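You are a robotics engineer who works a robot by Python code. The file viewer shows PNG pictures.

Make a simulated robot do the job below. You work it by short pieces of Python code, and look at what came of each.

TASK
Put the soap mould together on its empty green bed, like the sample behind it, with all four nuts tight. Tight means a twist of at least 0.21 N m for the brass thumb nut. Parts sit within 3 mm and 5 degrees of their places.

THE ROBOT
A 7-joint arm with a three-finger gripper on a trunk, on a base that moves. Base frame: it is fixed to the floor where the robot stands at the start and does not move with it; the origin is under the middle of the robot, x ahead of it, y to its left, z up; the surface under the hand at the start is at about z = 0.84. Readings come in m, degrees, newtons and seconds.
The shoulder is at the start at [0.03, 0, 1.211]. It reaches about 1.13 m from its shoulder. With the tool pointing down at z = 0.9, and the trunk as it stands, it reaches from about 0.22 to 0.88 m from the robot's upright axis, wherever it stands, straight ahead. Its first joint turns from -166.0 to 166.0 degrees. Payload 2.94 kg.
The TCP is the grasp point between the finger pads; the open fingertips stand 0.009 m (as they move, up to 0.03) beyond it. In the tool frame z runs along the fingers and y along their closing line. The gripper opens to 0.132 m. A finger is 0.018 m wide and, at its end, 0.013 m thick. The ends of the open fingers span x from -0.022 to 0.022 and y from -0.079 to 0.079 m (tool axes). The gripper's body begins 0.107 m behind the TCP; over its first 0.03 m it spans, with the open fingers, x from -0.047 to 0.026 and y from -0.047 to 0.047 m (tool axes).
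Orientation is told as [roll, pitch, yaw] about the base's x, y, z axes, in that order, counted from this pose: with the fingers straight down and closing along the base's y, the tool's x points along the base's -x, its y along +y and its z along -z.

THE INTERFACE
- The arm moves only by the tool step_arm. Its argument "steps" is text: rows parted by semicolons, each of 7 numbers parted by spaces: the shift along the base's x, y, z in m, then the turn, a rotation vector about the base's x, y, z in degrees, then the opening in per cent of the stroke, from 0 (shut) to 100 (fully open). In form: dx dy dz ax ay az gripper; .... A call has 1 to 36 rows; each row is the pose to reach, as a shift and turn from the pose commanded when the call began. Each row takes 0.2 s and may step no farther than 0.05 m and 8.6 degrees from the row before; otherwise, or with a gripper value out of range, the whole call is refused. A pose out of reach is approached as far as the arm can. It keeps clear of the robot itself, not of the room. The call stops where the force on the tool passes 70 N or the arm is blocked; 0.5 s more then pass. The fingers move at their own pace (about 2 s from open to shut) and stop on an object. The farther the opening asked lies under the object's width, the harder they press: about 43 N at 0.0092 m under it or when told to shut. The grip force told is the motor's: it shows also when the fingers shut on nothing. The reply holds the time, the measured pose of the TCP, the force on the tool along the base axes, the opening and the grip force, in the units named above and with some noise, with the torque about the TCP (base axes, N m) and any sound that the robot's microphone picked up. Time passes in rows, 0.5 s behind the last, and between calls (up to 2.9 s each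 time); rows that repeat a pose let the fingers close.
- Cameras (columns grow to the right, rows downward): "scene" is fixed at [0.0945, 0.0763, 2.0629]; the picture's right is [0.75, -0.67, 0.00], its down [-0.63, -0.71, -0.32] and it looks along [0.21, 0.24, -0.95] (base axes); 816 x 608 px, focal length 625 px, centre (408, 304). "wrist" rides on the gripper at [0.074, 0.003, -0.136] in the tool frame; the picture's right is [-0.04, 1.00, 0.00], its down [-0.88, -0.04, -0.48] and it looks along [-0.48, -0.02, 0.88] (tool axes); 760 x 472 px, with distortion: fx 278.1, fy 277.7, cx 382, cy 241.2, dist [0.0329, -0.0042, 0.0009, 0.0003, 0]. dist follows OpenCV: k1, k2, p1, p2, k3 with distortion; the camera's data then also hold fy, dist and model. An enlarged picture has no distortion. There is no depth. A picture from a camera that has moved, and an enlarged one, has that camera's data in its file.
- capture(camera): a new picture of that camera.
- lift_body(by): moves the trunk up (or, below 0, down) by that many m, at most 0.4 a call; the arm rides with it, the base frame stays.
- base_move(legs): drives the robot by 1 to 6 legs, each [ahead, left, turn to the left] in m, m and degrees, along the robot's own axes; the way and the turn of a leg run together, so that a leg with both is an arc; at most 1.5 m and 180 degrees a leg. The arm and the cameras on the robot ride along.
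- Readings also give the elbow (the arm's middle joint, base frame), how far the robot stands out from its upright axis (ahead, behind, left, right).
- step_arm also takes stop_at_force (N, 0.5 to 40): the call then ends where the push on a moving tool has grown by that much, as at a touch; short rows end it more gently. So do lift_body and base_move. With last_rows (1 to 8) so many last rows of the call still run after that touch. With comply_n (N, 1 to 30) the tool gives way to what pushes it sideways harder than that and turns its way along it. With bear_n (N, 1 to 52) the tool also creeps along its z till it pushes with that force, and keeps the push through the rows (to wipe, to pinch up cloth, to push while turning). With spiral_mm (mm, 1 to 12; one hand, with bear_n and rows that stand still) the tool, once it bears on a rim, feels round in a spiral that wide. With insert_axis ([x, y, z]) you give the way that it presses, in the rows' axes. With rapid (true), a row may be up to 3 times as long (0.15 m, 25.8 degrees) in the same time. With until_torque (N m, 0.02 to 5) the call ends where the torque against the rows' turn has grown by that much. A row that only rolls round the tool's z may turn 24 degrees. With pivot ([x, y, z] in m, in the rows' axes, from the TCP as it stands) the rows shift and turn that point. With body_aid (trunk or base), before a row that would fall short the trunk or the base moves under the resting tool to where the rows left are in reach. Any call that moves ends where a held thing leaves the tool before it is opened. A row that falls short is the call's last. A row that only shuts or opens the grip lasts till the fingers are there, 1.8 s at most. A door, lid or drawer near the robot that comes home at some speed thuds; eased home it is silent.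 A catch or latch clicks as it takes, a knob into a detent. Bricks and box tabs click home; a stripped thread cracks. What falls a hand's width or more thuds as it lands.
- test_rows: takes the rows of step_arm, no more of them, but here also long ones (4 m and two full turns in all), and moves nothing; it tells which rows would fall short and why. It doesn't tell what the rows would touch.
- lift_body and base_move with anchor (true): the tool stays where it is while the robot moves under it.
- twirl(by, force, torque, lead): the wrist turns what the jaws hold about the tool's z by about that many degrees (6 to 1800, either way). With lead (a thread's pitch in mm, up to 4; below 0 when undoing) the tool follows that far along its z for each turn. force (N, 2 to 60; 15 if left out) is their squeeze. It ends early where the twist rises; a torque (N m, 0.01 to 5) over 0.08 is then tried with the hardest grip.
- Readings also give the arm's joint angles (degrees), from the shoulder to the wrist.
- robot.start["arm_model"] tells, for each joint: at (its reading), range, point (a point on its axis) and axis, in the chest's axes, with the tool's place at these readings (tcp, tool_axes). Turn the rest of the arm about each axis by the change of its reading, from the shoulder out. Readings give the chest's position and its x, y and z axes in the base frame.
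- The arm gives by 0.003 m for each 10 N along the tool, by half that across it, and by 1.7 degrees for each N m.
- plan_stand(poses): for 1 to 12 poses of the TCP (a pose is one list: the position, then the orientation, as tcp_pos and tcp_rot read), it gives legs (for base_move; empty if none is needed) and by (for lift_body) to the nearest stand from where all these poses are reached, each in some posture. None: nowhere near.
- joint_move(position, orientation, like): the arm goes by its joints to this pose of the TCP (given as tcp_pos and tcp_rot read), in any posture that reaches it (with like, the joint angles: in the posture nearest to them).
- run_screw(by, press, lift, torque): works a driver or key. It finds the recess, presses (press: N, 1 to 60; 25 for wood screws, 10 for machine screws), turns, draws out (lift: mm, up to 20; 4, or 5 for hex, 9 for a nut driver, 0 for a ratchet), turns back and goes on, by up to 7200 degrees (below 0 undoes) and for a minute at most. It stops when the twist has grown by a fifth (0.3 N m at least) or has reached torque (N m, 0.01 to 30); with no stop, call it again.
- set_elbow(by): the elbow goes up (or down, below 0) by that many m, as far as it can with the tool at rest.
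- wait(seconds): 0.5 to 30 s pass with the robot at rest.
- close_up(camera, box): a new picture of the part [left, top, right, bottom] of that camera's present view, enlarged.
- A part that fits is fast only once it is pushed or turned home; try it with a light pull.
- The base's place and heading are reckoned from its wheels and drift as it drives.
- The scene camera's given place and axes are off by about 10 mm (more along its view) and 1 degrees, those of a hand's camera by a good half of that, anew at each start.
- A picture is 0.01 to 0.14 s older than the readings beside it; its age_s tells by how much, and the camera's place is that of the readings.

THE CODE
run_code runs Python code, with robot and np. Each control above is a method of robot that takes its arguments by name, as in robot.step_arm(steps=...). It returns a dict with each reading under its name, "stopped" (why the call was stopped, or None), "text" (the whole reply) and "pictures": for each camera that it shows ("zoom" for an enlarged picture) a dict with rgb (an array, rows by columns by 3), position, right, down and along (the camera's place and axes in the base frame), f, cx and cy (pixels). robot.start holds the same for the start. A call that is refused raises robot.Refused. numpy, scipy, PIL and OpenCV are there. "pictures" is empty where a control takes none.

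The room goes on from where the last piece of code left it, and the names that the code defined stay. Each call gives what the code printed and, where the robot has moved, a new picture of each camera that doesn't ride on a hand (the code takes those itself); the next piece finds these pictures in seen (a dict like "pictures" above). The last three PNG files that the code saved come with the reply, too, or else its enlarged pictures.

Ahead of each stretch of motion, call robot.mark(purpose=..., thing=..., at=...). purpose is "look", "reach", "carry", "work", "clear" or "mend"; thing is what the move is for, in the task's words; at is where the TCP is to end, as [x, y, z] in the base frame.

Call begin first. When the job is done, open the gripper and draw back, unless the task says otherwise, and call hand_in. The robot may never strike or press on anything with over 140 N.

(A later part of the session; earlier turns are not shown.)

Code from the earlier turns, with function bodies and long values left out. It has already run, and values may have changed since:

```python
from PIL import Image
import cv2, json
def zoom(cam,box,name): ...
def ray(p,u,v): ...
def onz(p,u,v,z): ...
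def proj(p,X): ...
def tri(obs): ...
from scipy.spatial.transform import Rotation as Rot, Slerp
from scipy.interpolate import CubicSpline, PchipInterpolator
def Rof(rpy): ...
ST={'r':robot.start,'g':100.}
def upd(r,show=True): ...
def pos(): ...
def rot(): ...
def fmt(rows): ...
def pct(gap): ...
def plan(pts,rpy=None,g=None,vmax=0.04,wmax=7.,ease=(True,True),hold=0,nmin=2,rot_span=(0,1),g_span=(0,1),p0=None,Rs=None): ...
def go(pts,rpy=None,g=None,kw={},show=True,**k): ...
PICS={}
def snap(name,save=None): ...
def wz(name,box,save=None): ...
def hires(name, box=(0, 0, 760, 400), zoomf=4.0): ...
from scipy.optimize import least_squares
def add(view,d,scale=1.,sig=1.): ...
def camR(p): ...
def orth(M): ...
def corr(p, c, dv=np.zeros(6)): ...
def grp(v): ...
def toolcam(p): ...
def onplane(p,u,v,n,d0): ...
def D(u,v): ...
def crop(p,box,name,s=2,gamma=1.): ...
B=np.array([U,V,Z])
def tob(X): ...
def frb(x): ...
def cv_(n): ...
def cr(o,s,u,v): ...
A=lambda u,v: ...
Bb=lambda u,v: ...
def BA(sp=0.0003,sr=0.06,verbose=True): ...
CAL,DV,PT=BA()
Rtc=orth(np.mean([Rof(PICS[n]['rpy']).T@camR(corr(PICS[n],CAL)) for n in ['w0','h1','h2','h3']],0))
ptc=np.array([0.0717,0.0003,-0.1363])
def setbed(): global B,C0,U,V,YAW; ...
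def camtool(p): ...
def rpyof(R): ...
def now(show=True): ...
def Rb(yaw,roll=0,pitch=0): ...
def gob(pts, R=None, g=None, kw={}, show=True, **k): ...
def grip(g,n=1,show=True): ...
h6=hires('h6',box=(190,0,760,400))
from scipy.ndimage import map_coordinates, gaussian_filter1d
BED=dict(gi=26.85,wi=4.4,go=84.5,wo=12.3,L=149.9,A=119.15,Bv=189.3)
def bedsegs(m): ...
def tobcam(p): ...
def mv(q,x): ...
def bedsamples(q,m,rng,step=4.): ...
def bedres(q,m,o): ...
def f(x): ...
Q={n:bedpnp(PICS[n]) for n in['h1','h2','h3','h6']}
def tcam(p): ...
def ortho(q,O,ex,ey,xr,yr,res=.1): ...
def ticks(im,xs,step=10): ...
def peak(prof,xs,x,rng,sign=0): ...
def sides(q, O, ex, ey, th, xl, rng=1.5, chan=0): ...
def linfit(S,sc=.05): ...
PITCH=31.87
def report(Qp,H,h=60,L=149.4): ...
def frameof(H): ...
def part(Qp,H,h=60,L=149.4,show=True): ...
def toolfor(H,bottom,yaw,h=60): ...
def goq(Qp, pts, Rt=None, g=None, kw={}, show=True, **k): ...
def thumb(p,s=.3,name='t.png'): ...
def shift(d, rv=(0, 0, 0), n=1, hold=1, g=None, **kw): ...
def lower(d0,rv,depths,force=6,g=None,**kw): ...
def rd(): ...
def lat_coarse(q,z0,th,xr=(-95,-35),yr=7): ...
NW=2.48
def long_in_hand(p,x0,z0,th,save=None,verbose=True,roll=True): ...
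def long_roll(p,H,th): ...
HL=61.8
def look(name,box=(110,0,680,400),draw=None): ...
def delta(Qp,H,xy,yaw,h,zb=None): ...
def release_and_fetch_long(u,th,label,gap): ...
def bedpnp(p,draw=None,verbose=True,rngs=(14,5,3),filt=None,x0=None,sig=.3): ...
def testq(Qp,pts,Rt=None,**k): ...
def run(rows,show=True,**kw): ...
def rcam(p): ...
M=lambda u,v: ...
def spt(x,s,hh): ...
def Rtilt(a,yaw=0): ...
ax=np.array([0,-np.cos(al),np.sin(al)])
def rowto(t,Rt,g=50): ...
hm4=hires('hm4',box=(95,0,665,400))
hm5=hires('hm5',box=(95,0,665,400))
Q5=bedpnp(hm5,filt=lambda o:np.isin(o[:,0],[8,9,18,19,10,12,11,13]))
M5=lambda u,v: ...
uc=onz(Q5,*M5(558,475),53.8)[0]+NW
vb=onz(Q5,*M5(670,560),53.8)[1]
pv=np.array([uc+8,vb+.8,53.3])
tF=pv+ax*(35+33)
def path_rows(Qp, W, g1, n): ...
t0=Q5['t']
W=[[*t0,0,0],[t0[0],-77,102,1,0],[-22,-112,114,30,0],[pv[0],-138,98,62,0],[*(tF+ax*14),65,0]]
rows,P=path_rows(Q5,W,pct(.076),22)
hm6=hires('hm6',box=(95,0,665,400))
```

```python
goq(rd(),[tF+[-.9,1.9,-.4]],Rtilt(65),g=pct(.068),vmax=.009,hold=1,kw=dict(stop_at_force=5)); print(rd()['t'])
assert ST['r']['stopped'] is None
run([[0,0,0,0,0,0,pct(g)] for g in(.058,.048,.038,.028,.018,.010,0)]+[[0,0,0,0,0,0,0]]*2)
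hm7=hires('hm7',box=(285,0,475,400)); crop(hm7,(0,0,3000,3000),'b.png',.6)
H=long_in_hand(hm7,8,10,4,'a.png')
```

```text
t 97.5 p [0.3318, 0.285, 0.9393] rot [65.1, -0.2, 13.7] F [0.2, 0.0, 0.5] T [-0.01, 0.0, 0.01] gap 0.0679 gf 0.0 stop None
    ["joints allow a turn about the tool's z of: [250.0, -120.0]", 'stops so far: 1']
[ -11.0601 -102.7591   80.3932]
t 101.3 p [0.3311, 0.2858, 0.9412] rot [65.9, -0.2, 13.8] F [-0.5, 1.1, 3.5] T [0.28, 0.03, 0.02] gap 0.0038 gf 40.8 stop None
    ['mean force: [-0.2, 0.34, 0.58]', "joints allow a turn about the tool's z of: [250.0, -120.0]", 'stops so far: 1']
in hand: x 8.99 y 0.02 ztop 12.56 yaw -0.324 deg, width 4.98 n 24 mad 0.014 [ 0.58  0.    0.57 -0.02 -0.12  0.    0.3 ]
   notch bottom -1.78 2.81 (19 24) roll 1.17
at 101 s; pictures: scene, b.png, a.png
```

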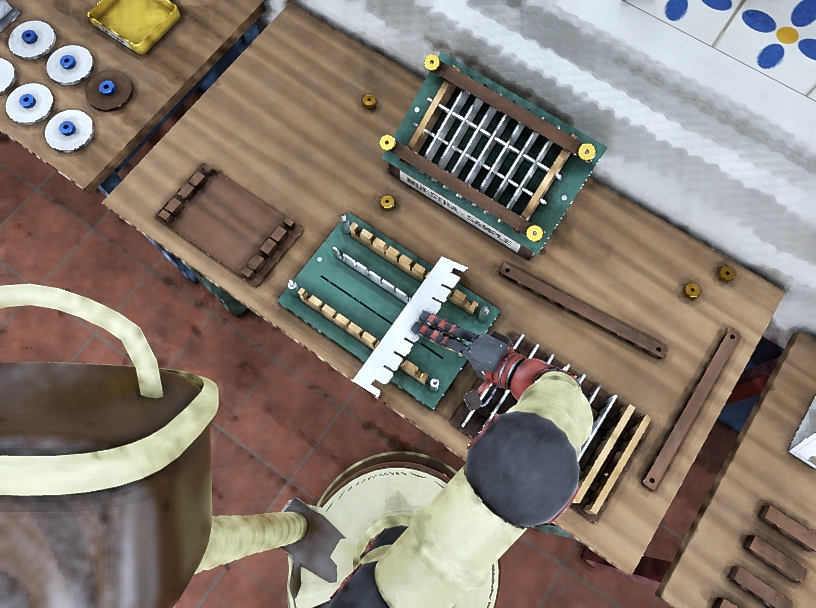

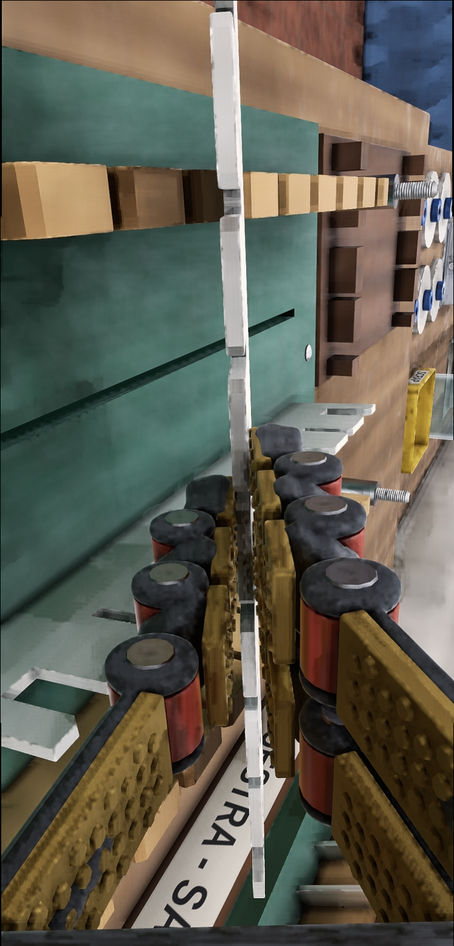

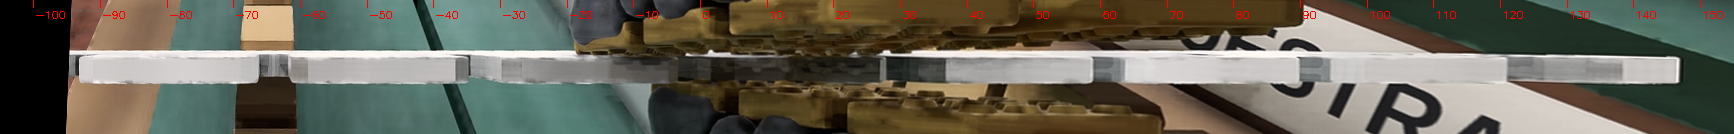

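```python
robot.mark(purpose='carry',thing='long white strip to the third groove of the bed',at=list(frb([-.0269,.009,.061])))
t0=rd()['t']
W=[[*t0,65.5,0],[t0[0],t0[1],102,64,0],[-14,-90,150,36,0],[-20,-50,170,6,25],[-27,2,168,0,86],[-27,9,145,0,90]]
rows,P=path_rows(rd(),W,0,32)
print(np.round([(x[:3]+Rtilt(x[3],x[4])@[9,0,75])[2] for x in P]))
print(robot.test_rows(steps=fmt(rows))['text'])
run(rows+[rows[-1]]*2); print(rd()['t'])
h,Qp=look('hB',box=(30,0,730,400),draw='b.png'); H=long_in_hand(h,9,12,4,'a.png'); part(Qp,H,HL);
```

```text
[56. 64. 72. 78. 82. 85. 86. 88. 89. 89. 90. 90. 91. 92. 93. 94. 94. 95. 95. 95. 95. 95. 95. 94. 94. 94. 94. 93. 93. 83. 74. 70.]
every row is in reach
t 108.2 p [0.2899, 0.3888, 1.0012] rot [-0.6, 0.2, 104.1] F [0.5, 0.5, -0.5] T [0.02, -0.03, -0.02] gap 0.0038 gf 40.6 stop None
    ['mean force: [0.25, -0.05, -0.43]', "joints allow a turn about the tool's z of: [220.0, -120.0]", 'stops so far: 1']
[-26.4486   8.1158 142.2932]
pnp n 187 inl 187 mad 0.05 corr [ 0.82  0.75 -0.04  0.01 -0.08  0.03 -0.31] sd [0.22 0.12 0.1  0.01 0.04 0.  ] 
   tool [-25.7    7.13 143.51] [-0.62  0.15 89.94]
in hand: x 9.08 y -0.04 ztop 12.70 yaw -0.196 deg, width 4.05 n 25 mad 0.009 [ 0.62  0.02  0.55 -0.03 -0.14 -0.04  0.24  0.77  0.  ]
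   notch bottom -2.06 1.99 (15 38) roll -0.08
   part bottom [ -24.41 -151.54   69.44] [-24.77  -2.14  69.05] [-25.14 147.26  68.65] rpy [-0.7   0.15 90.14]
at 108 s; pictures: scene, b.png, a.png
```

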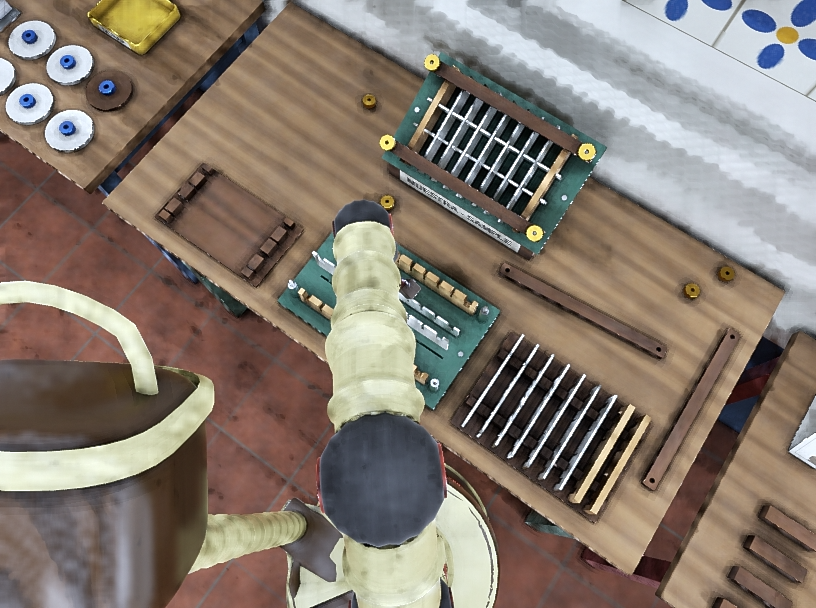

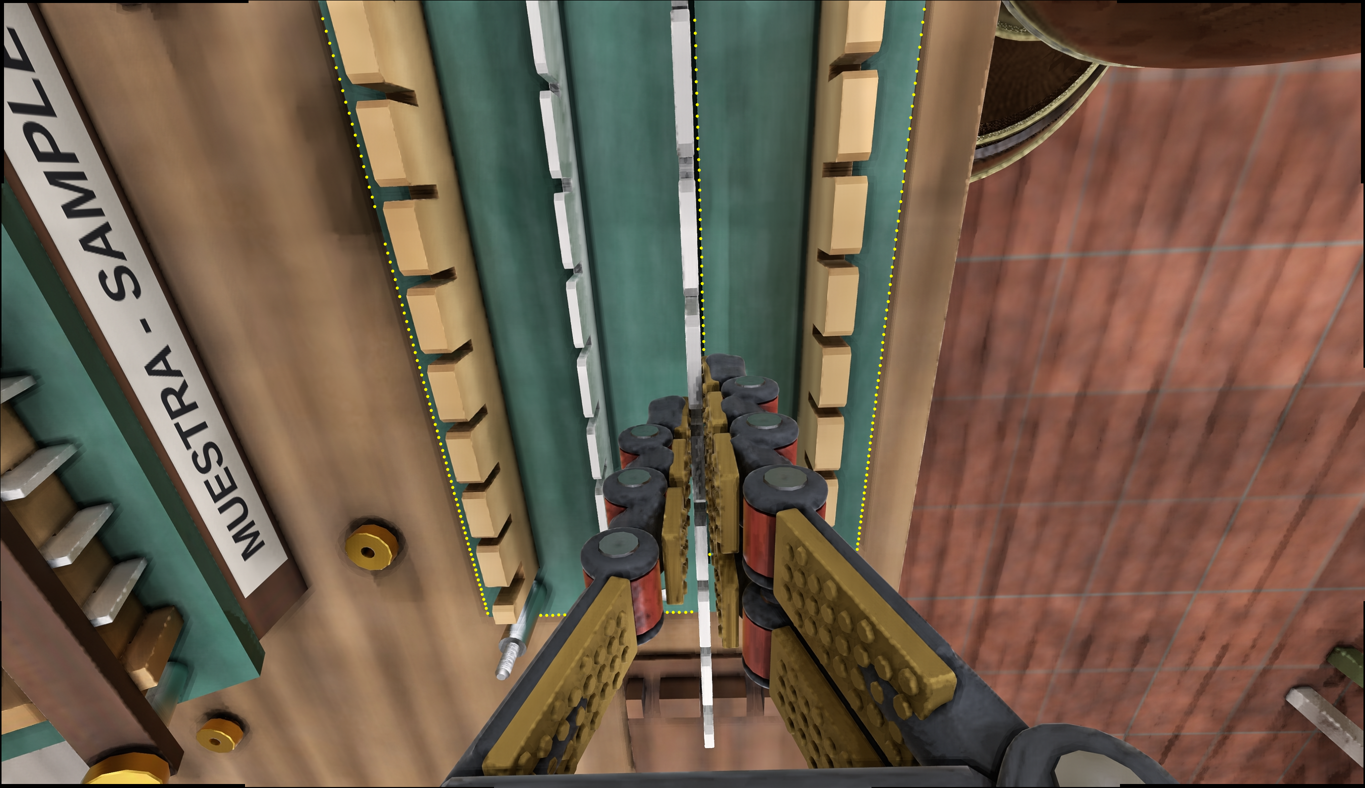

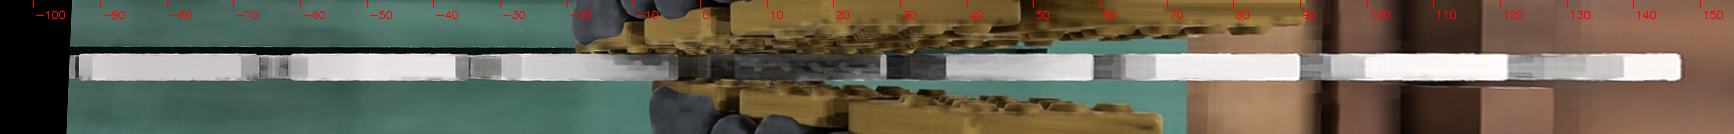

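```python
def long_pitch(p,H,th,pitch0=0.,verbose=True):
    q=tcam(p); cz=q['position'][2]; cx_=q['position'][0]; x0,y0,zp=H['c']
    def pred(c):
        a=np.radians(c[2])   # + : the far end (tool -x) lies lower
        def P(s,dz):
            xx=s*np.cos(a)-dz*np.sin(a)-c[0]; zz=c[1]+s*np.sin(a)+dz*np.cos(a)
            return -cx_+(xx+cx_)*(zp-cz)/(zz-cz)
        E=[(P(-3*PITCH+NW,2.5),1),(P(-2*PITCH-NW,2.5),-1),(P(-2*PITCH+NW,2.5),1)]
        for k in[-PITCH,0,PITCH,2*PITCH,3*PITCH,4*PITCH]: E.append((max(P(k-NW,2.5),P(k-4.95,0)),-1))
        E+=[(P(-3*PITCH+4.95,0),1),(P(-2*PITCH-4.95,0),-1),(P(-2*PITCH+4.95,0),1),(P(-PITCH-4.95,0),-1),(P(-PITCH+4.95,0),1)]+[(P(k*PITCH+4.95,0),1) for k in(1,2,3)]+[(P(140.1,0),1),(P(149.4,0),-1)]
        return np.array(E)
    im,xs,ys=ortho(q,[0,y0,zp],H['d'],[0,-1,0],(-110,155),(-th/2+1,th/2-1),.05)
    pr=im.astype(float).mean((0,2)); d=gaussian_filter1d(np.log(pr+20),4,order=1)
    best=max((np.minimum(np.interp(E[:,0],xs,d)*E[:,1],.008).sum(),a,b,c) for a in x0+np.arange(-.8,.8,.15) for b in zp+np.arange(-1.5,1.5,.2) for c in np.arange(-1.5,1.5,.1) for E in[pred([a,b,c])])
    c=np.array(best[1:]); E=pred(c); M_=[peak(pr,xs,e,.45,s) for e,s in E]; ok=[m is not None for m in M_]; M_=np.array([m[0] for m in M_ if m])
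    s=least_squares(lambda c:pred(c)[ok,0]-M_,c,loss='cauchy',f_scale=.08); c=s.x
    if verbose: print('x %.2f z %.2f pitch %.2f'%tuple(c),np.round(s.fun,2))
    H=dict(H); H['c']=np.array([c[0],y0,c[1]]); H['d']=np.array([-1,H['d'][1],np.tan(np.radians(c[2]))]); return H
H=long_pitch(PICS['hB'],H,4); part(Qp,H,HL)
long_pitch(h6,long_in_hand(h6,1,9,12,verbose=False),12);
```

```text
x 9.22 z 11.88 pitch 0.89 [-0.   -0.19  0.4   0.04  0.01 -0.   -0.06  0.01 -0.   -0.03  0.03 -0.01  0.04 -0.02 -0.    0.02 -0.09 -0.38  0.08]
   part bottom [ -24.42 -151.68   70.26] [-24.78  -2.28  69.86] [-25.15 147.12  69.47] rpy [-0.7   0.15 90.14]
   notch bottom -5.61 6.36 (3 7) roll 0.86
x 1.63 z 9.15 pitch -0.04 [ 0.   -0.01 -0.03 -0.01  0.02 -0.02  0.01  0.05  0.01  0.02  0.02 -0.04  0.01  0.2  -0.06  0.01 -0.01 -0.27]
at 108 s; pictures: none, as the robot has not moved
```

```python
def frameof(H):
    ex=-H['d']/np.linalg.norm(H['d']); ez=np.array([0,H.get('roll',0),1.]); ez=ez-ex*(ex@ez); ez/=np.linalg.norm(ez)
    return np.array([ex,np.cross(ez,ex),ez]).T
H['roll']=np.radians(.05)
part(Qp,H,HL)
t,Rt=toolfor(H,[-BED['gi'],0,4.5],90,HL); print(t,rpyof(Rt))
goq(Qp,[[t[0],t[1],Qp['t'][2]-20],t],Rt,vmax=.016,rot_span=(0,.4),hold=2)
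h,Qp=look('hB',box=(30,0,730,400),draw='b.png'); H2=long_in_hand(h,9,12,4); part(Qp,H,HL); print(delta(Qp,H,[-BED['gi'],0],90,HL))
```

```text
part bottom [ -24.58 -152.61   72.58] [-24.92  -3.24  69.87] [-25.26 146.14  67.17] rpy [-0.57  1.04 90.13]
[-26.8929   9.0346  78.3205] [-0.047  -0.8865 89.8049]
t 110.1 p [0.2878, 0.3908, 0.9368] rot [-0.2, -1.0, 104.1] F [0.4, 0.2, -0.7] T [-0.01, -0.01, -0.03] gap 0.0038 gf 40.8 stop None
    ['mean force: [0.14, 0.16, -0.78]', "joints allow a turn about the tool's z of: [220.0, -120.0]", 'stops so far: 1']
pnp n 125 inl 121 mad 0.06 corr [-0.33 -1.63 -2.73  0.32 -0.24 -0.18  2.41] sd [0.21 0.22 0.09 0.02 0.06 0.01] 
   tool [-27.71   9.06  78.05] [-0.36 -1.28 89.75]
in hand: x 9.02 y -0.03 ztop 13.05 yaw -0.215 deg, width 4.04 n 25 mad 0.005 [ 0.74  0.06  0.64 -0.05 -0.23 -0.19  0.01  0.46  0.02]
   notch bottom -2.11 1.99 (23 41) roll -0.14
   part bottom [ -27.44 -148.87    3.15] [-27.29   0.53   4.17] [-27.14 149.92   5.18] rpy [-0.32 -0.39 89.94]
(array([ 0.815 , -0.025 , -0.0584]), array([-0.3889,  0.3155,  0.0598]), np.float64(4.1692122440509465))
at 110 s; pictures: scene, b.png
```

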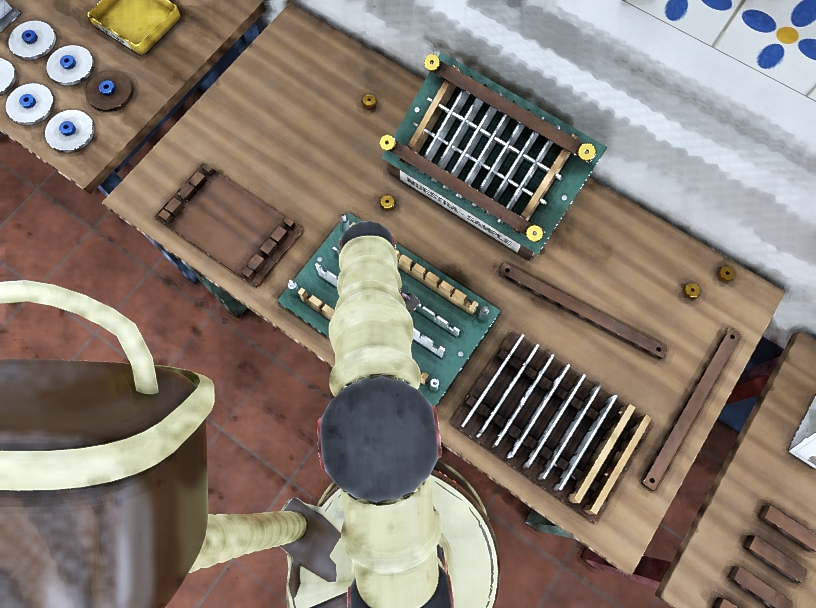

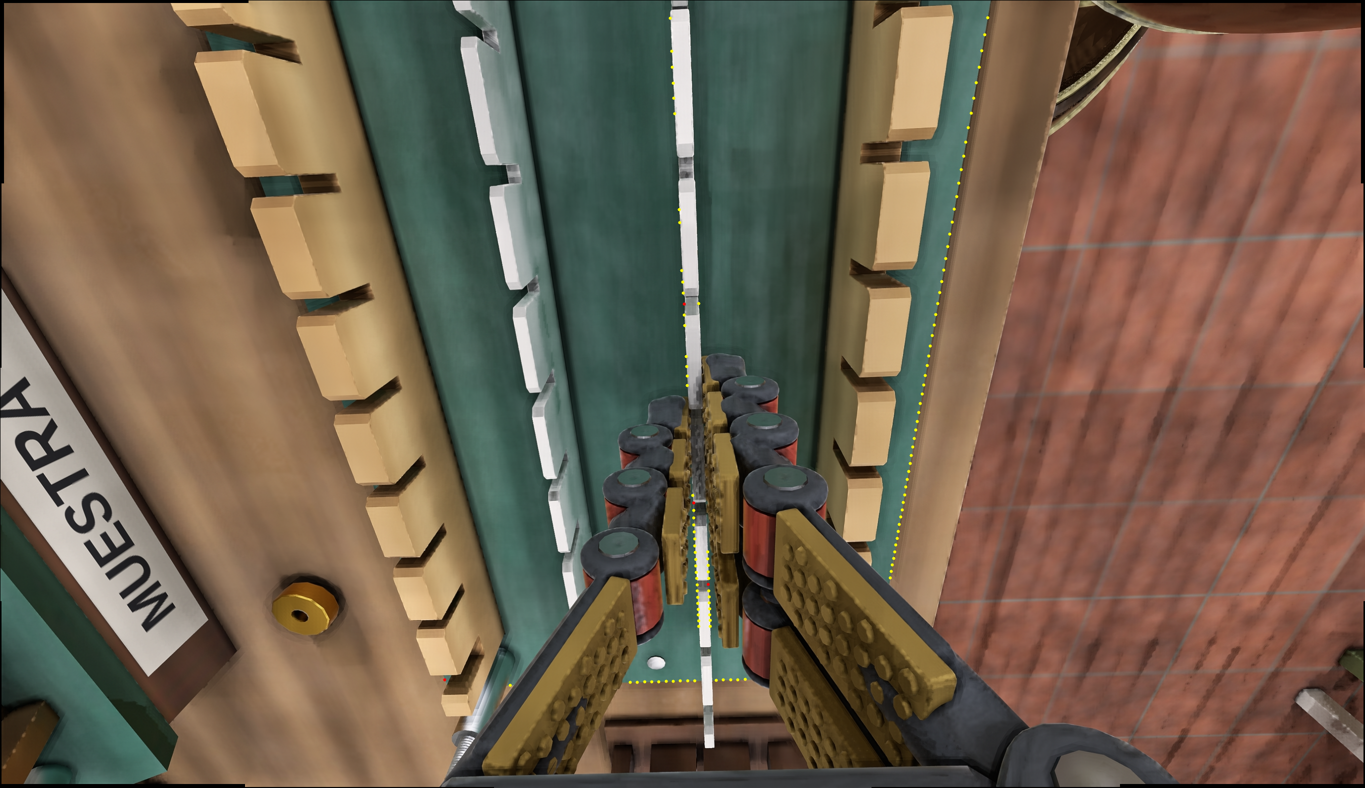

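```python
ZT=49.8
NOTCH=[(-131.3,6.35)]+[(k*PITCH,NW) for k in range(-3,4)]+[(131.3,6.35)]
TEETH=[]; a=-149.4
for c,w in NOTCH: TEETH.append((a,c-w-2.47)); a=c+w+2.47
TEETH.append((a,149.4))
LONG={'w1':[84.9,.5,12.],'s1':[27.2,.5,4.],'w2':[-84.4,-.2,12.]}   # u, v, thickness
CROSS={}   # name: [v, thickness]
def hidden(o,X,boxes):
    hid=np.zeros(len(X),bool)
    for c,Rm,hs in boxes:
        oo=(o-c)@Rm; dd=(X-o)@Rm; dd=np.where(np.abs(dd)<1e-9,1e-9,dd)
        t1=(-hs-oo)/dd; t2=(hs-oo)/dd; tn=np.minimum(t1,t2).max(1); tf=np.maximum(t1,t2).min(1)
        hid|=(tn<tf)&(tn<1-2.5/np.linalg.norm(X-o,axis=1))&(tf>0)
    return hid
def model_segs(cam):
    S=[]  # a,b,inward,channel,owner
    for a,b,g in bedsegs(BED):
        if abs(a[0])<100 and any(abs(a[0]-L[0])<8 for L in LONG.values()): continue
        S.append((a,b,g,'g',None))
    for n,(u,v,th) in LONG.items():
        for a,b in TEETH:
            for e in(1,-1):
                if e*(cam[0]-u-e*th/2)<0: S.append(([u+e*th/2,v+a+1,ZT],[u+e*th/2,v+b-1,ZT],[-e,0,0],'r',n))
            for y,e in((a,1),(b,-1)): S.append(([u-th/2+.5,v+y,ZT],[u+th/2-.5,v+y,ZT],[0,e,0],'l',n))
    return S
def model_boxes(q,held,gap):
    I=np.eye(3); bx=[(np.array([u,v,ZT/2-.3]),I,np.array([th/2+.3,149.4,ZT/2-.3])) for u,v,th in LONG.values()]
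    bx+=[(np.array([0,v,ZT/2]),I,np.array([107,th/2+1.2,ZT/2+.3])) for v,th in CROSS.values()]
    bx+=[(np.array([su*84.64,sv*167.3,35]),I,np.array([9,9,36])) for su in(1,-1) for sv in(1,-1)]
    Rt=camR(q)@Rtc.T; t=q['position']-Rt@ptc*1e3
    for c,hs in [([0,gap/2+11,-12],[24,13,48]),([0,-gap/2-11,-12],[12,13,48]),([0,gap/4+24,-80],[24,gap/4+26,30]),([0,-gap/4-24,-80],[12,gap/4+26,30])]+list(held):
        bx.append((t+Rt@np.array(c,float),Rt,np.array(hs,float)))
    return bx
CH={'g':np.array([-1.,1,0]),'r':np.array([1.,0,0]),'l':np.array([.4,.4,.2])}
def samples(q,S,boxes,rng):
    im=q['rgb'].astype(np.float32); Hh,Ww=im.shape[:2]; I={k:im@w.astype(np.float32) for k,w in CH.items()}; out=[]
    for i,(a,b,g,ch,ow) in enumerate(S):
        a,b,g=map(np.array,(a,b,g)); Ln=np.linalg.norm(b-a)
        ts=np.linspace(.3,.7,2) if Ln<13 else np.linspace(2/Ln,1-2/Ln,int(Ln/4))
        X=a+ts[:,None]*(b-a); X=X[(X-q['position'])@q['along']>30]
        if not len(X): continue
        X=X[~(hidden(q['position'],X,boxes)|hidden(q['position'],X+g*1.5,boxes))]
        if not len(X): continue
        uv=proj(q,X); tv=proj(q,X+(b-a)/Ln*.1)-uv; tv/=np.linalg.norm(tv,axis=1)[:,None]
        n=np.c_[-tv[:,1],tv[:,0]]; n*=np.sign(((proj(q,X+g*.1)-uv)*n).sum(1))[:,None]
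        ss=np.arange(-rng-6,rng+6.01,.5)
        for X_,p_,n_,t_ in zip(X,uv,n,tv):
            if not(rng+14<p_[0]<Ww-rng-14 and rng+14<p_[1]<Hh-rng-60): continue
            P=p_+ss[:,None,None]*n_+np.array([-2,-1,0,1,2])[None,:,None]*t_
            f=lambda J:map_coordinates(J,[P[...,1],P[...,0]],order=1).mean(1)
            pr=f(I[ch]); d=gaussian_filter1d(pr,1.5,order=1)*2; k=12+np.argmax(d[12:-12])
            if k in(12,len(d)-13) or d[k]<(3 if ch!='r' else 8): continue
            hi=pr[k+6:k+11].mean(); lo=pr[k-10:k-5].mean()
            if ch=='g' and (hi<18 or hi<.2*f(im[...,1])[k+6:k+11].mean() or hi-lo<12): continue
            if ch!='g' and (hi<110 or hi-lo<8): continue
            o=.5*(d[k-1]-d[k+1])/(d[k-1]-2*d[k]+d[k+1])
            out.append((i,*X_,*(p_+(ss[k]+.5*o)*n_),*n_))
    return np.array(out)
def pnp(p,held=(),gap=None,draw=None,rngs=(12,5,3),sdu=.12,sdv=.12,verbose=True,x0=None,ds=.5):
    q0=tobcam(corr(p,CAL)); names=list(LONG); x=np.zeros(6+2*len(names)); gap=ST['r']['finger_gap']*1e3 if gap is None else gap
    if x0 is not None: x[:6]=x0
    for rng in rngs:
        q=mv(q0,x); S=model_segs(q['position']); o=samples(q,S,model_boxes(q,held,gap),rng)
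        own=np.array([names.index(S[int(i)][4]) if S[int(i)][4] else -1 for i in o[:,0]]); ch=np.array([S[int(i)][3] for i in o[:,0]])
        bias=np.where(ch=='g',-.28,0); sg=np.where(ch=='l',.6,.35)*(1 if rng<10 else 4)
        def f(x,raw=False):
            D_=np.vstack([np.c_[x[6:].reshape(-1,2),np.zeros(len(names))],np.zeros(3)])
            r=((proj(mv(q0,x),o[:,1:4]+D_[own])-o[:,4:6])*o[:,6:8]).sum(1)+bias
            if raw: return r
            r=r/sg; r=np.sign(r)*1.5*np.sqrt(np.log1p((r/1.5)**2))
            return np.r_[r,x[:3]/1.5,x[3:6]/.1,x[6::2]/sdu,x[7::2]/sdv]
        s=least_squares(f,x); x=s.x
    q=mv(q0,x); r=f(x,True); Rt=camR(q)@Rtc.T; t=q['position']-Rt@ptc*1e3
    if verbose: print('pnp n',{c:(int((ch==c).sum()),round(float(np.median(np.abs(r[ch==c]))),2)) for c in'grl' if (ch==c).any()},'corr',np.round(x[:6],2),'sd',np.round(np.sqrt(np.diag(np.linalg.inv(s.jac.T@s.jac)))[:6],2),'strips',np.round(x[6:],2),'\n   tool',np.round(t,2),np.round(rpyof(Rt),2))
    if draw:
        im=q['rgb'].copy()
        for oo,rr in zip(o,r): cv2.circle(im,(int(oo[4]),int(oo[5])),3,(0,0,255) if abs(rr)<.8 else (255,0,0),-1)
        Image.fromarray(im).resize((int(im.shape[1]*ds),int(im.shape[0]*ds))).save(draw)
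    q.update(t=t,Rt=Rt,x=x); return q
pnp(hm5,held=[([-16,0,23],[152,33,3])],gap=76,sdu=.4,sdv=.5)
pnp(hm4,held=[([-16,0,23],[152,33,3])],gap=62,sdu=.4,sdv=.5)
heldL=[([9,0,43],[152,3.5,33])]
Qp=pnp(PICS['hB'],held=heldL,draw='b.png'); part(Qp,H,HL); print(delta(Qp,H,[-BED['gi'],0],90,HL))
```

```text
pnp n {'g': (124, 0.07), 'r': (18, 0.05), 'l': (18, 0.36)} corr [ 0.64 -1.24 -0.18 -0.06 -0.03  0.04] sd [0.13 0.14 0.06 0.02 0.04 0.  ] strips [-0.    0.    0.    0.   -0.18 -0.07] 
   tool [-35.07 -75.05  75.24] [-0.67 -0.13  0.  ]
pnp n {'g': (147, 0.05), 'r': (19, 0.08), 'l': (17, 0.29)} corr [ 0.47  0.37 -0.01 -0.07 -0.02 -0.03] sd [0.14 0.11 0.06 0.02 0.04 0.  ] strips [-0.   -0.   -0.    0.   -0.18 -0.19] 
   tool [-34.43 -75.83  89.75] [-0.6  -0.17  0.  ]
pnp n {'g': (40, 0.05), 'r': (37, 0.05), 'l': (34, 0.19)} corr [ 0.67 -0.05 -0.85  0.03 -0.09  0.01] sd [0.17 0.1  0.06 0.02 0.04 0.01] strips [-0.08  0.11 -0.   -0.    0.04 -0.11] 
   tool [-27.3    9.97  79.55] [-0.21 -0.99 89.94]
   part bottom [ -26.71 -148.34    5.45] [-27.05   1.06   5.71] [-27.38 150.46   5.97] rpy [-0.17 -0.1  90.13]
(array([ 0.4086, -0.931 , -0.0152]), array([-0.0995,  0.1651, -0.1285]), np.float64(5.7113784836282875))
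at 110 s; pictures: b.png
```

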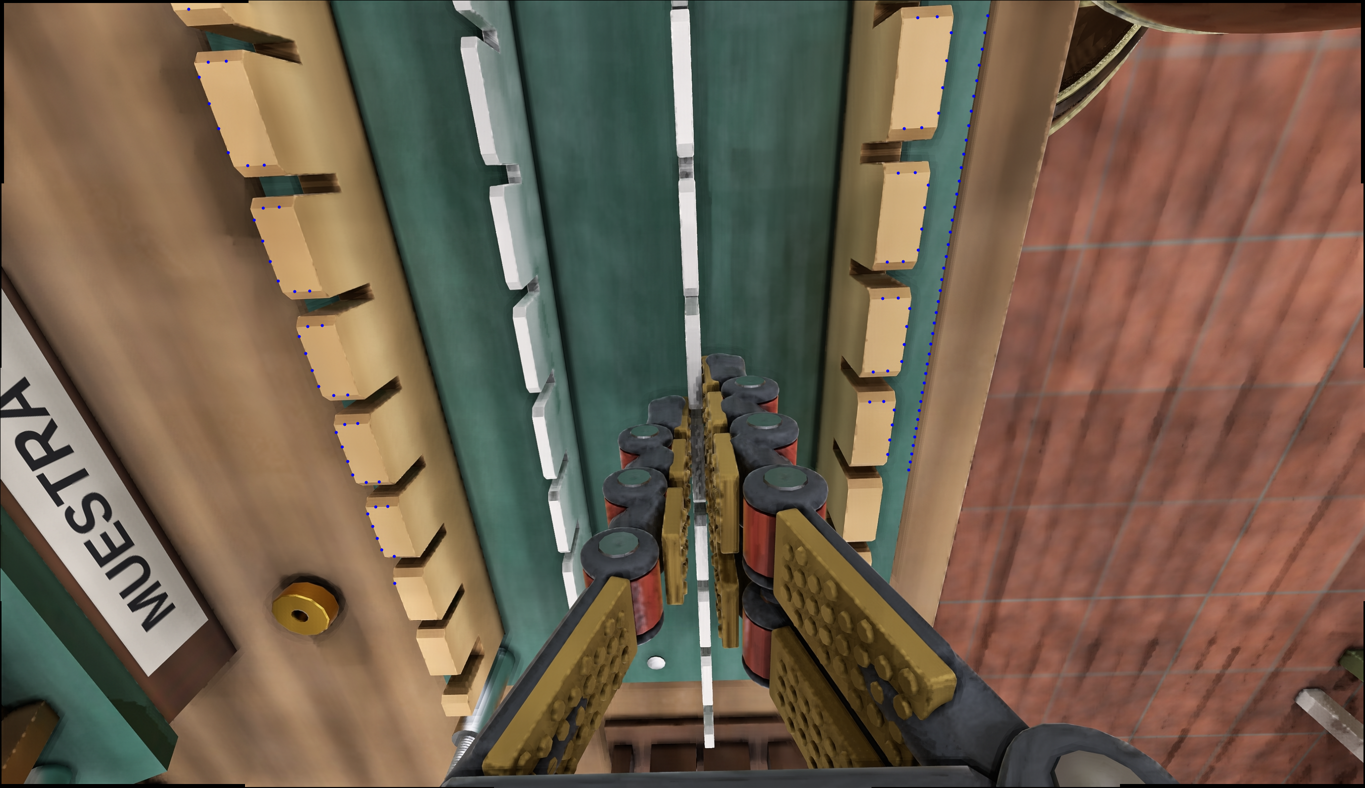

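```python
ims=[]
for q,nm in((Qp,'now'),):
    for u in(84.64,26.87,-84.64):
        im,xs,ys=ortho(q,[u,0,ZT],[0,1,0],[1,0,0],(-105,155),(-10,10),.15); im=ticks(im,xs); im[int(10/.15),::8]=(255,0,0); ims.append(im)
Image.fromarray(np.vstack(ims)).save('a.png')
```

```text
at 110 s; pictures: a.png
```

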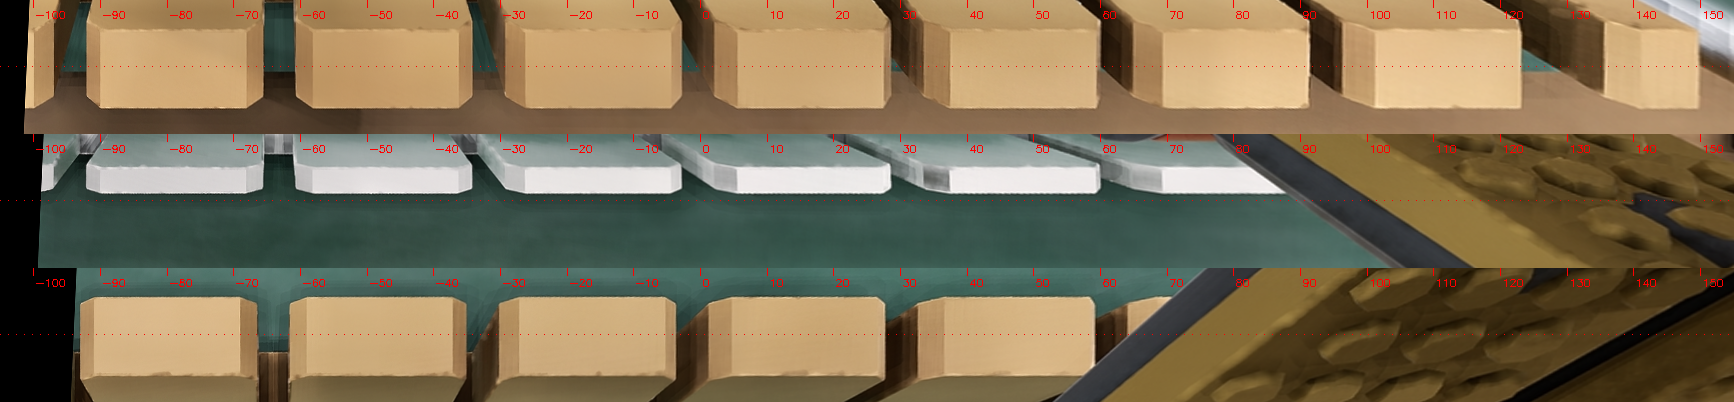

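```python
LONG['s1'][0]=23.8; LONG['w2'][1]=-.3
Qp=pnp(PICS['hB'],held=heldL); d,rv,zb=delta(Qp,H,[-BED['gi'],0],90,HL); print(d,rv,zb)
shift([d[0],d[1]*.85,-3.2],rv,n=2,hold=2)
h=hires('hC',box=(30,0,600,400)); Qp=pnp(h,held=heldL); part(Qp,H,HL); thumb(h,.15); print(delta(Qp,H,[-BED['gi'],0],90,HL))
```

```text
pnp n {'g': (40, 0.05), 'r': (55, 0.05), 'l': (52, 0.2)} corr [ 0.69 -0.1  -0.84  0.03 -0.09  0.01] sd [0.15 0.08 0.05 0.02 0.03 0.01] strips [-0.06  0.06 -0.06  0.01  0.04 -0.07] 
   tool [-27.29   9.91  79.56] [-0.21 -0.99 89.94]
[ 0.3987 -0.8747 -0.015 ] [-0.0985  0.1631 -0.1292] 5.724445993606913
t 111.0 p [0.287, 0.3887, 0.9337] rot [-0.1, -0.9, 103.6] F [0.4, 0.1, -1.3] T [-0.03, -0.01, -0.03] gap 0.0038 gf 40.5 stop None
    ['mean force: [-0.24, 0.03, -0.32]', "joints allow a turn about the tool's z of: [220.0, -120.0]", 'stops so far: 1']
   moved [-1.29 -1.84 -3.1 ] [-0.1  0.1 -0.5]
pnp n {'g': (39, 0.06), 'r': (54, 0.04), 'l': (55, 0.23)} corr [0.39 0.96 0.86 0.04 0.   0.04] sd [0.14 0.08 0.05 0.02 0.03 0.01] strips [-0.06  0.05 -0.05  0.01  0.06 -0.06] 
   tool [-27.6    8.05  76.18] [-0.13 -0.93 89.44]
   part bottom [ -28.49 -150.32    2.23] [-27.53  -0.93   2.35] [-26.56 148.47   2.47] rpy [-0.09 -0.05 89.63]
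(array([ 0.7062,  0.9858, -0.007 ]), array([-0.0452,  0.0858,  0.3705]), np.float64(2.352409066165947))
at 111 s; pictures: scene, t.png
```

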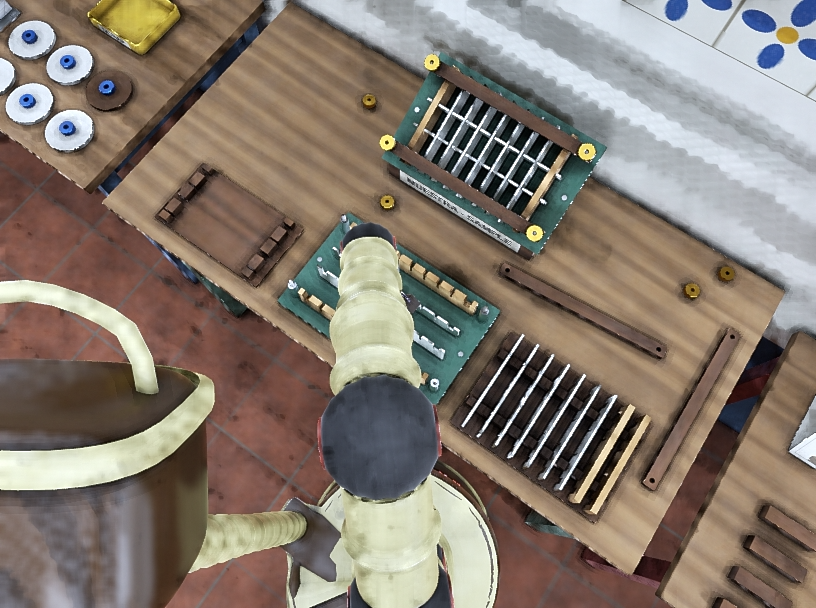

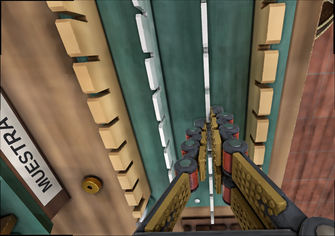

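```python
j0=np.array(ST['r']['joint angles'])
shift([0.45,0.5,-0.3],[0,0,0.1],n=1,hold=2); print(np.array(ST['r']['joint angles'])-j0)
h=hires('hC',box=(30,0,600,400)); Qp=pnp(h,held=heldL); part(Qp,H,HL); thumb(h,.15); print(delta(Qp,H,[-BED['gi'],0],90,HL))
```

```text
t 111.7 p [0.2898, 0.39, 0.9335] rot [-0.1, -0.9, 103.6] F [0.1, 0.2, -0.5] T [0.02, -0.01, 0.0] gap 0.0038 gf 41.2 stop None
    ['mean force: [0.43, -0.25, -0.33]', "joints allow a turn about the tool's z of: [220.0, -120.0]", 'stops so far: 1']
   moved [ 3.03  0.58 -0.2 ] [0. 0. 0.]
[-0.1  0.3  0.  -0.2  0.  -0.1  0. ]
pnp n {'g': (39, 0.04), 'r': (54, 0.05), 'l': (53, 0.19)} corr [ 0.16  0.52  0.46  0.1  -0.13  0.06] sd [0.14 0.08 0.05 0.02 0.03 0.01] strips [-0.06  0.05 -0.04  0.01  0.06 -0.06] 
   tool [-26.53   9.21  75.26] [-0.12 -0.92 89.45]
   part bottom [ -27.41 -149.18    1.35] [-26.46   0.21   1.43] [-25.52 149.61   1.52] rpy [-0.08 -0.03 89.64]
(array([-0.3659, -0.1712, -0.0052]), array([-0.0336,  0.077 ,  0.361 ]), np.float64(1.4336852718250697))
at 112 s; pictures: scene, t.png
```

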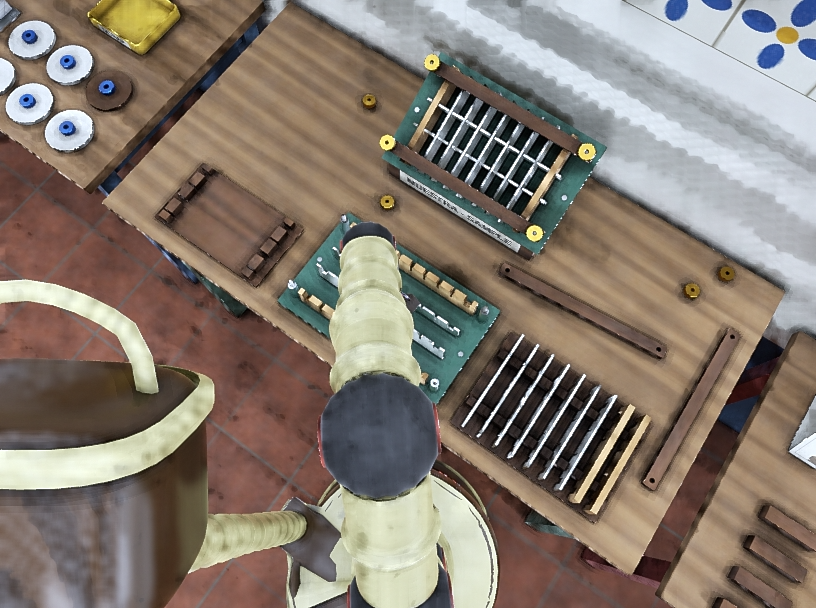

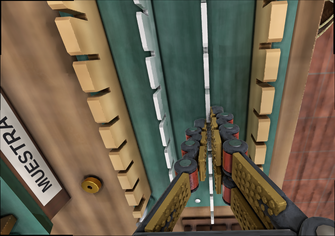

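```python
j0=np.array(ST['r']['joint angles'])
shift([-0.15,0,0],[0,0,0.22],n=1,hold=2); print(np.array(ST['r']['joint angles'])-j0)
h=hires('hC',box=(30,0,600,400)); Qp=pnp(h,held=heldL); part(Qp,H,HL); thumb(h,.15); print(delta(Qp,H,[-BED['gi'],0],90,HL))
```

```text
t 112.4 p [0.2897, 0.3904, 0.9337] rot [-0.1, -0.9, 104.1] F [-0.7, 0.1, -0.6] T [0.01, 0.03, 0.04] gap 0.0038 gf 40.0 stop None
    ['mean force: [0.34, -0.18, -0.54]', "joints allow a turn about the tool's z of: [220.0, -120.0]", 'stops so far: 1']
   moved [0.   0.41 0.2 ] [ 0.  -0.   0.5]
[ 0.   0.1  0.  -0.1  0.   0.1 -0.5]
pnp n {'g': (39, 0.05), 'r': (54, 0.04), 'l': (54, 0.17)} corr [-1.29  1.11  0.06  0.   -0.02  0.05] sd [0.14 0.08 0.05 0.02 0.03 0.01] strips [-0.07  0.06 -0.07  0.    0.04 -0.07] 
   tool [-26.59   9.52  75.52] [-0.1  -0.89 89.96]
   part bottom [ -26.09 -148.91    1.7 ] [-26.48   0.49   1.7 ] [-26.87 149.89   1.7 ] rpy [-0.06  0.   90.15]
(array([-0.2985, -0.4871,  0.0001]), array([ 0.0003,  0.0562, -0.1507]), np.float64(1.6981409798649025))
at 112 s; pictures: scene, t.png
```

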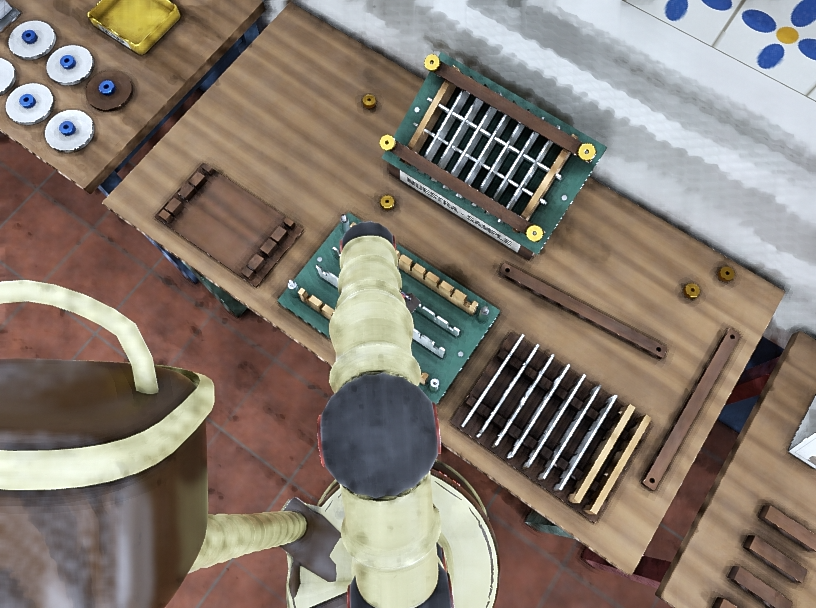

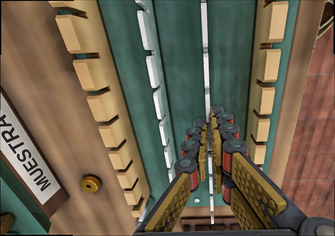

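```python
def rowb(d,rv=(0,0,0),g=None): return list(np.array(d,float)@B/1e3)+list(np.array(rv,float)@B)+[ST['g'] if g is None else g]
rows=[rowb([-.3,-.4,-.2],[0,0,-.4]),rowb([-.3,-.4,-.7],[0,0,-.15])]+[rowb([-.3,-.4,-z],[0,0,-.15]) for z in(1.5,2.5,3.8,6,8.5,11,12.5,14,15.5,17,18.5)]
p0=pos(); run(rows,stop_at_force=5); print((pos()-p0)@B.T*1e3)
h=hires('hD',box=(30,0,600,400)); Qp=pnp(h,held=heldL); H2=long_pitch(h,long_in_hand(h,9,12,4),4); part(Qp,H2,HL); thumb(h,.15)
```

```text
t 115.4 p [0.2884, 0.3891, 0.9197] rot [0.2, -0.8, 103.9] F [0.1, -0.2, -0.8] T [0.0, 0.04, 0.03] gap 0.0038 gf 40.3 stop stopped in row 13: the force on the tool changed by as much as was asked; the commanded pose now lies on the row's line, as far along as the tool got
    ["joints allow a turn about the tool's z of: [220.0, -120.0]", 'stops so far: 1', "stopped in row 13: the force on the tool changed by as much as was asked; the commanded pose now lies on the row's line, as far along as the tool got"]
[ -1.5772  -0.9447 -14.    ]
pnp n {'g': (36, 0.04), 'r': (51, 0.08), 'l': (48, 0.19)} corr [-1.02  0.77  1.83  0.05 -0.02 -0.  ] sd [0.14 0.08 0.05 0.01 0.03 0.01] strips [-0.05  0.05 -0.03  0.    0.07 -0.06] 
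   tool [-26.58   8.88  62.01] [ 0.08 -0.83 89.72]
in hand: x 9.01 y -0.04 ztop 13.09 yaw -0.266 deg, width 4.03 n 25 mad 0.007 [ 0.77  0.08  0.64 -0.05 -0.23 -0.21 -0.01  0.44  0.03]
   notch bottom -2.16 1.93 (30 32) roll -0.27
x 9.23 z 11.89 pitch 0.86 [ 0.   -0.22  0.01 -0.01 -0.02 -0.05  0.03  0.04  0.01 -0.02  0.03  0.26 -0.01  0.03 -0.02 -0.33]
   part bottom [ -26.43 -149.6   -11.74] [-26.39  -0.2  -11.81] [-26.36 149.2  -11.89] rpy [-0.19  0.03 89.99]
at 115 s; pictures: scene, t.png
```

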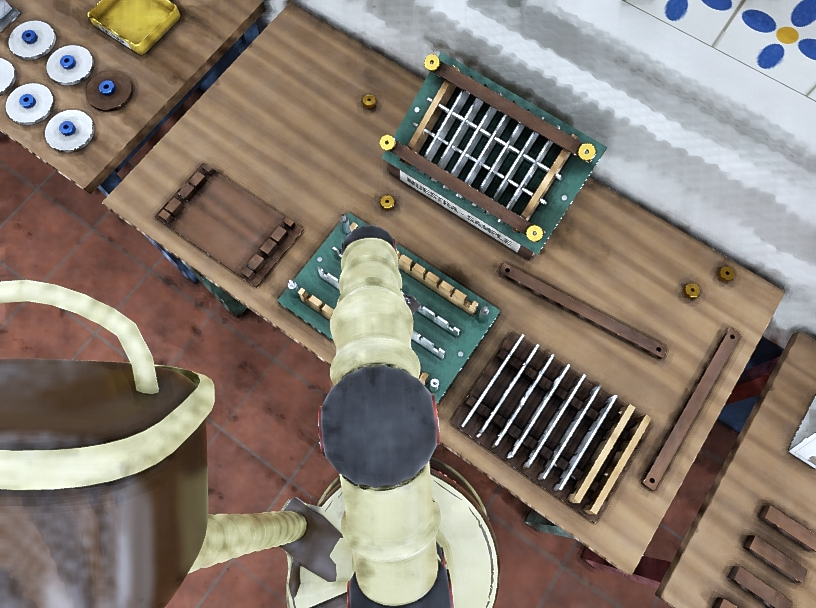

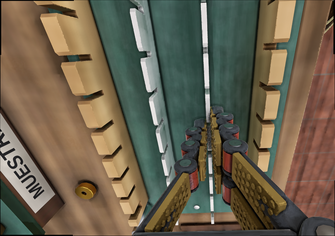

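```python
robot.mark(purpose='clear',thing='long white strip in the third groove',at=list(pos()+[0,0,.05]))
run([[0,0,0,0,0,0,pct(.018)]])
LONG['s2']=[-26.6,-.2,4.]
q1=Q['h1']; ZC=33.8
ends=[(1445,644),(1356,631),(1267,617),(1177,604),(1086,590),(992,576),(898,562),(803,549),(706,534)]
CV=[onz(q1,*D(*e),ZC) for e in ends]; print(np.round(CV,1))
print(np.round([onz(q1,*D(*e),ZC) for e in[(1589,5),(1472,5),(1353,5),(1233,5),(1112,5),(993,5),(873,5),(755,5),(636,5)]],1))
vface=onz(Q5,*M5(100,460),ZC); print(vface)
im,xs,ys=ortho(Q5,[0,CV[0][1]+2,0],[1,0,0],[0,0,-1],(-115,125),(-42,22),.14)
Image.fromarray(ticks(im,xs)).save('a.png')
```

```text
t 116.4 p [0.2887, 0.3889, 0.919] rot [0.2, -0.8, 103.9] F [-0.2, -0.2, -0.2] T [0.02, 0.01, -0.03] gap 0.0177 gf 0.1 stop None
    ['mean force: [-0.07, 0.04, -0.08]', "joints allow a turn about the tool's z of: [220.0, -120.0]", 'stops so far: 1']
[[  92.3 -252.3   33.8]
 [  92.4 -286.5   33.8]
 [  92.2 -320.3   33.8]
 [  92.4 -354.    33.8]
 [  92.3 -387.7   33.8]
 [  92.4 -422.1   33.8]
 [  92.4 -456.    33.8]
 [  92.9 -489.8   33.8]
 [  92.8 -523.9   33.8]]
[[ -98.  -253.9   33.8]
 [ -93.  -286.9   33.8]
 [ -88.  -320.4   33.8]
 [ -82.8 -354.3   33.8]
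 [ -77.7 -388.5   33.8]
 [ -72.6 -422.1   33.8]
 [ -67.4 -456.1   33.8]
 [ -62.4 -489.5   33.8]
 [ -57.3 -523.3   33.8]]
[ -22.3786 -248.1426   33.8   ]
at 116 s; pictures: scene, a.png
```

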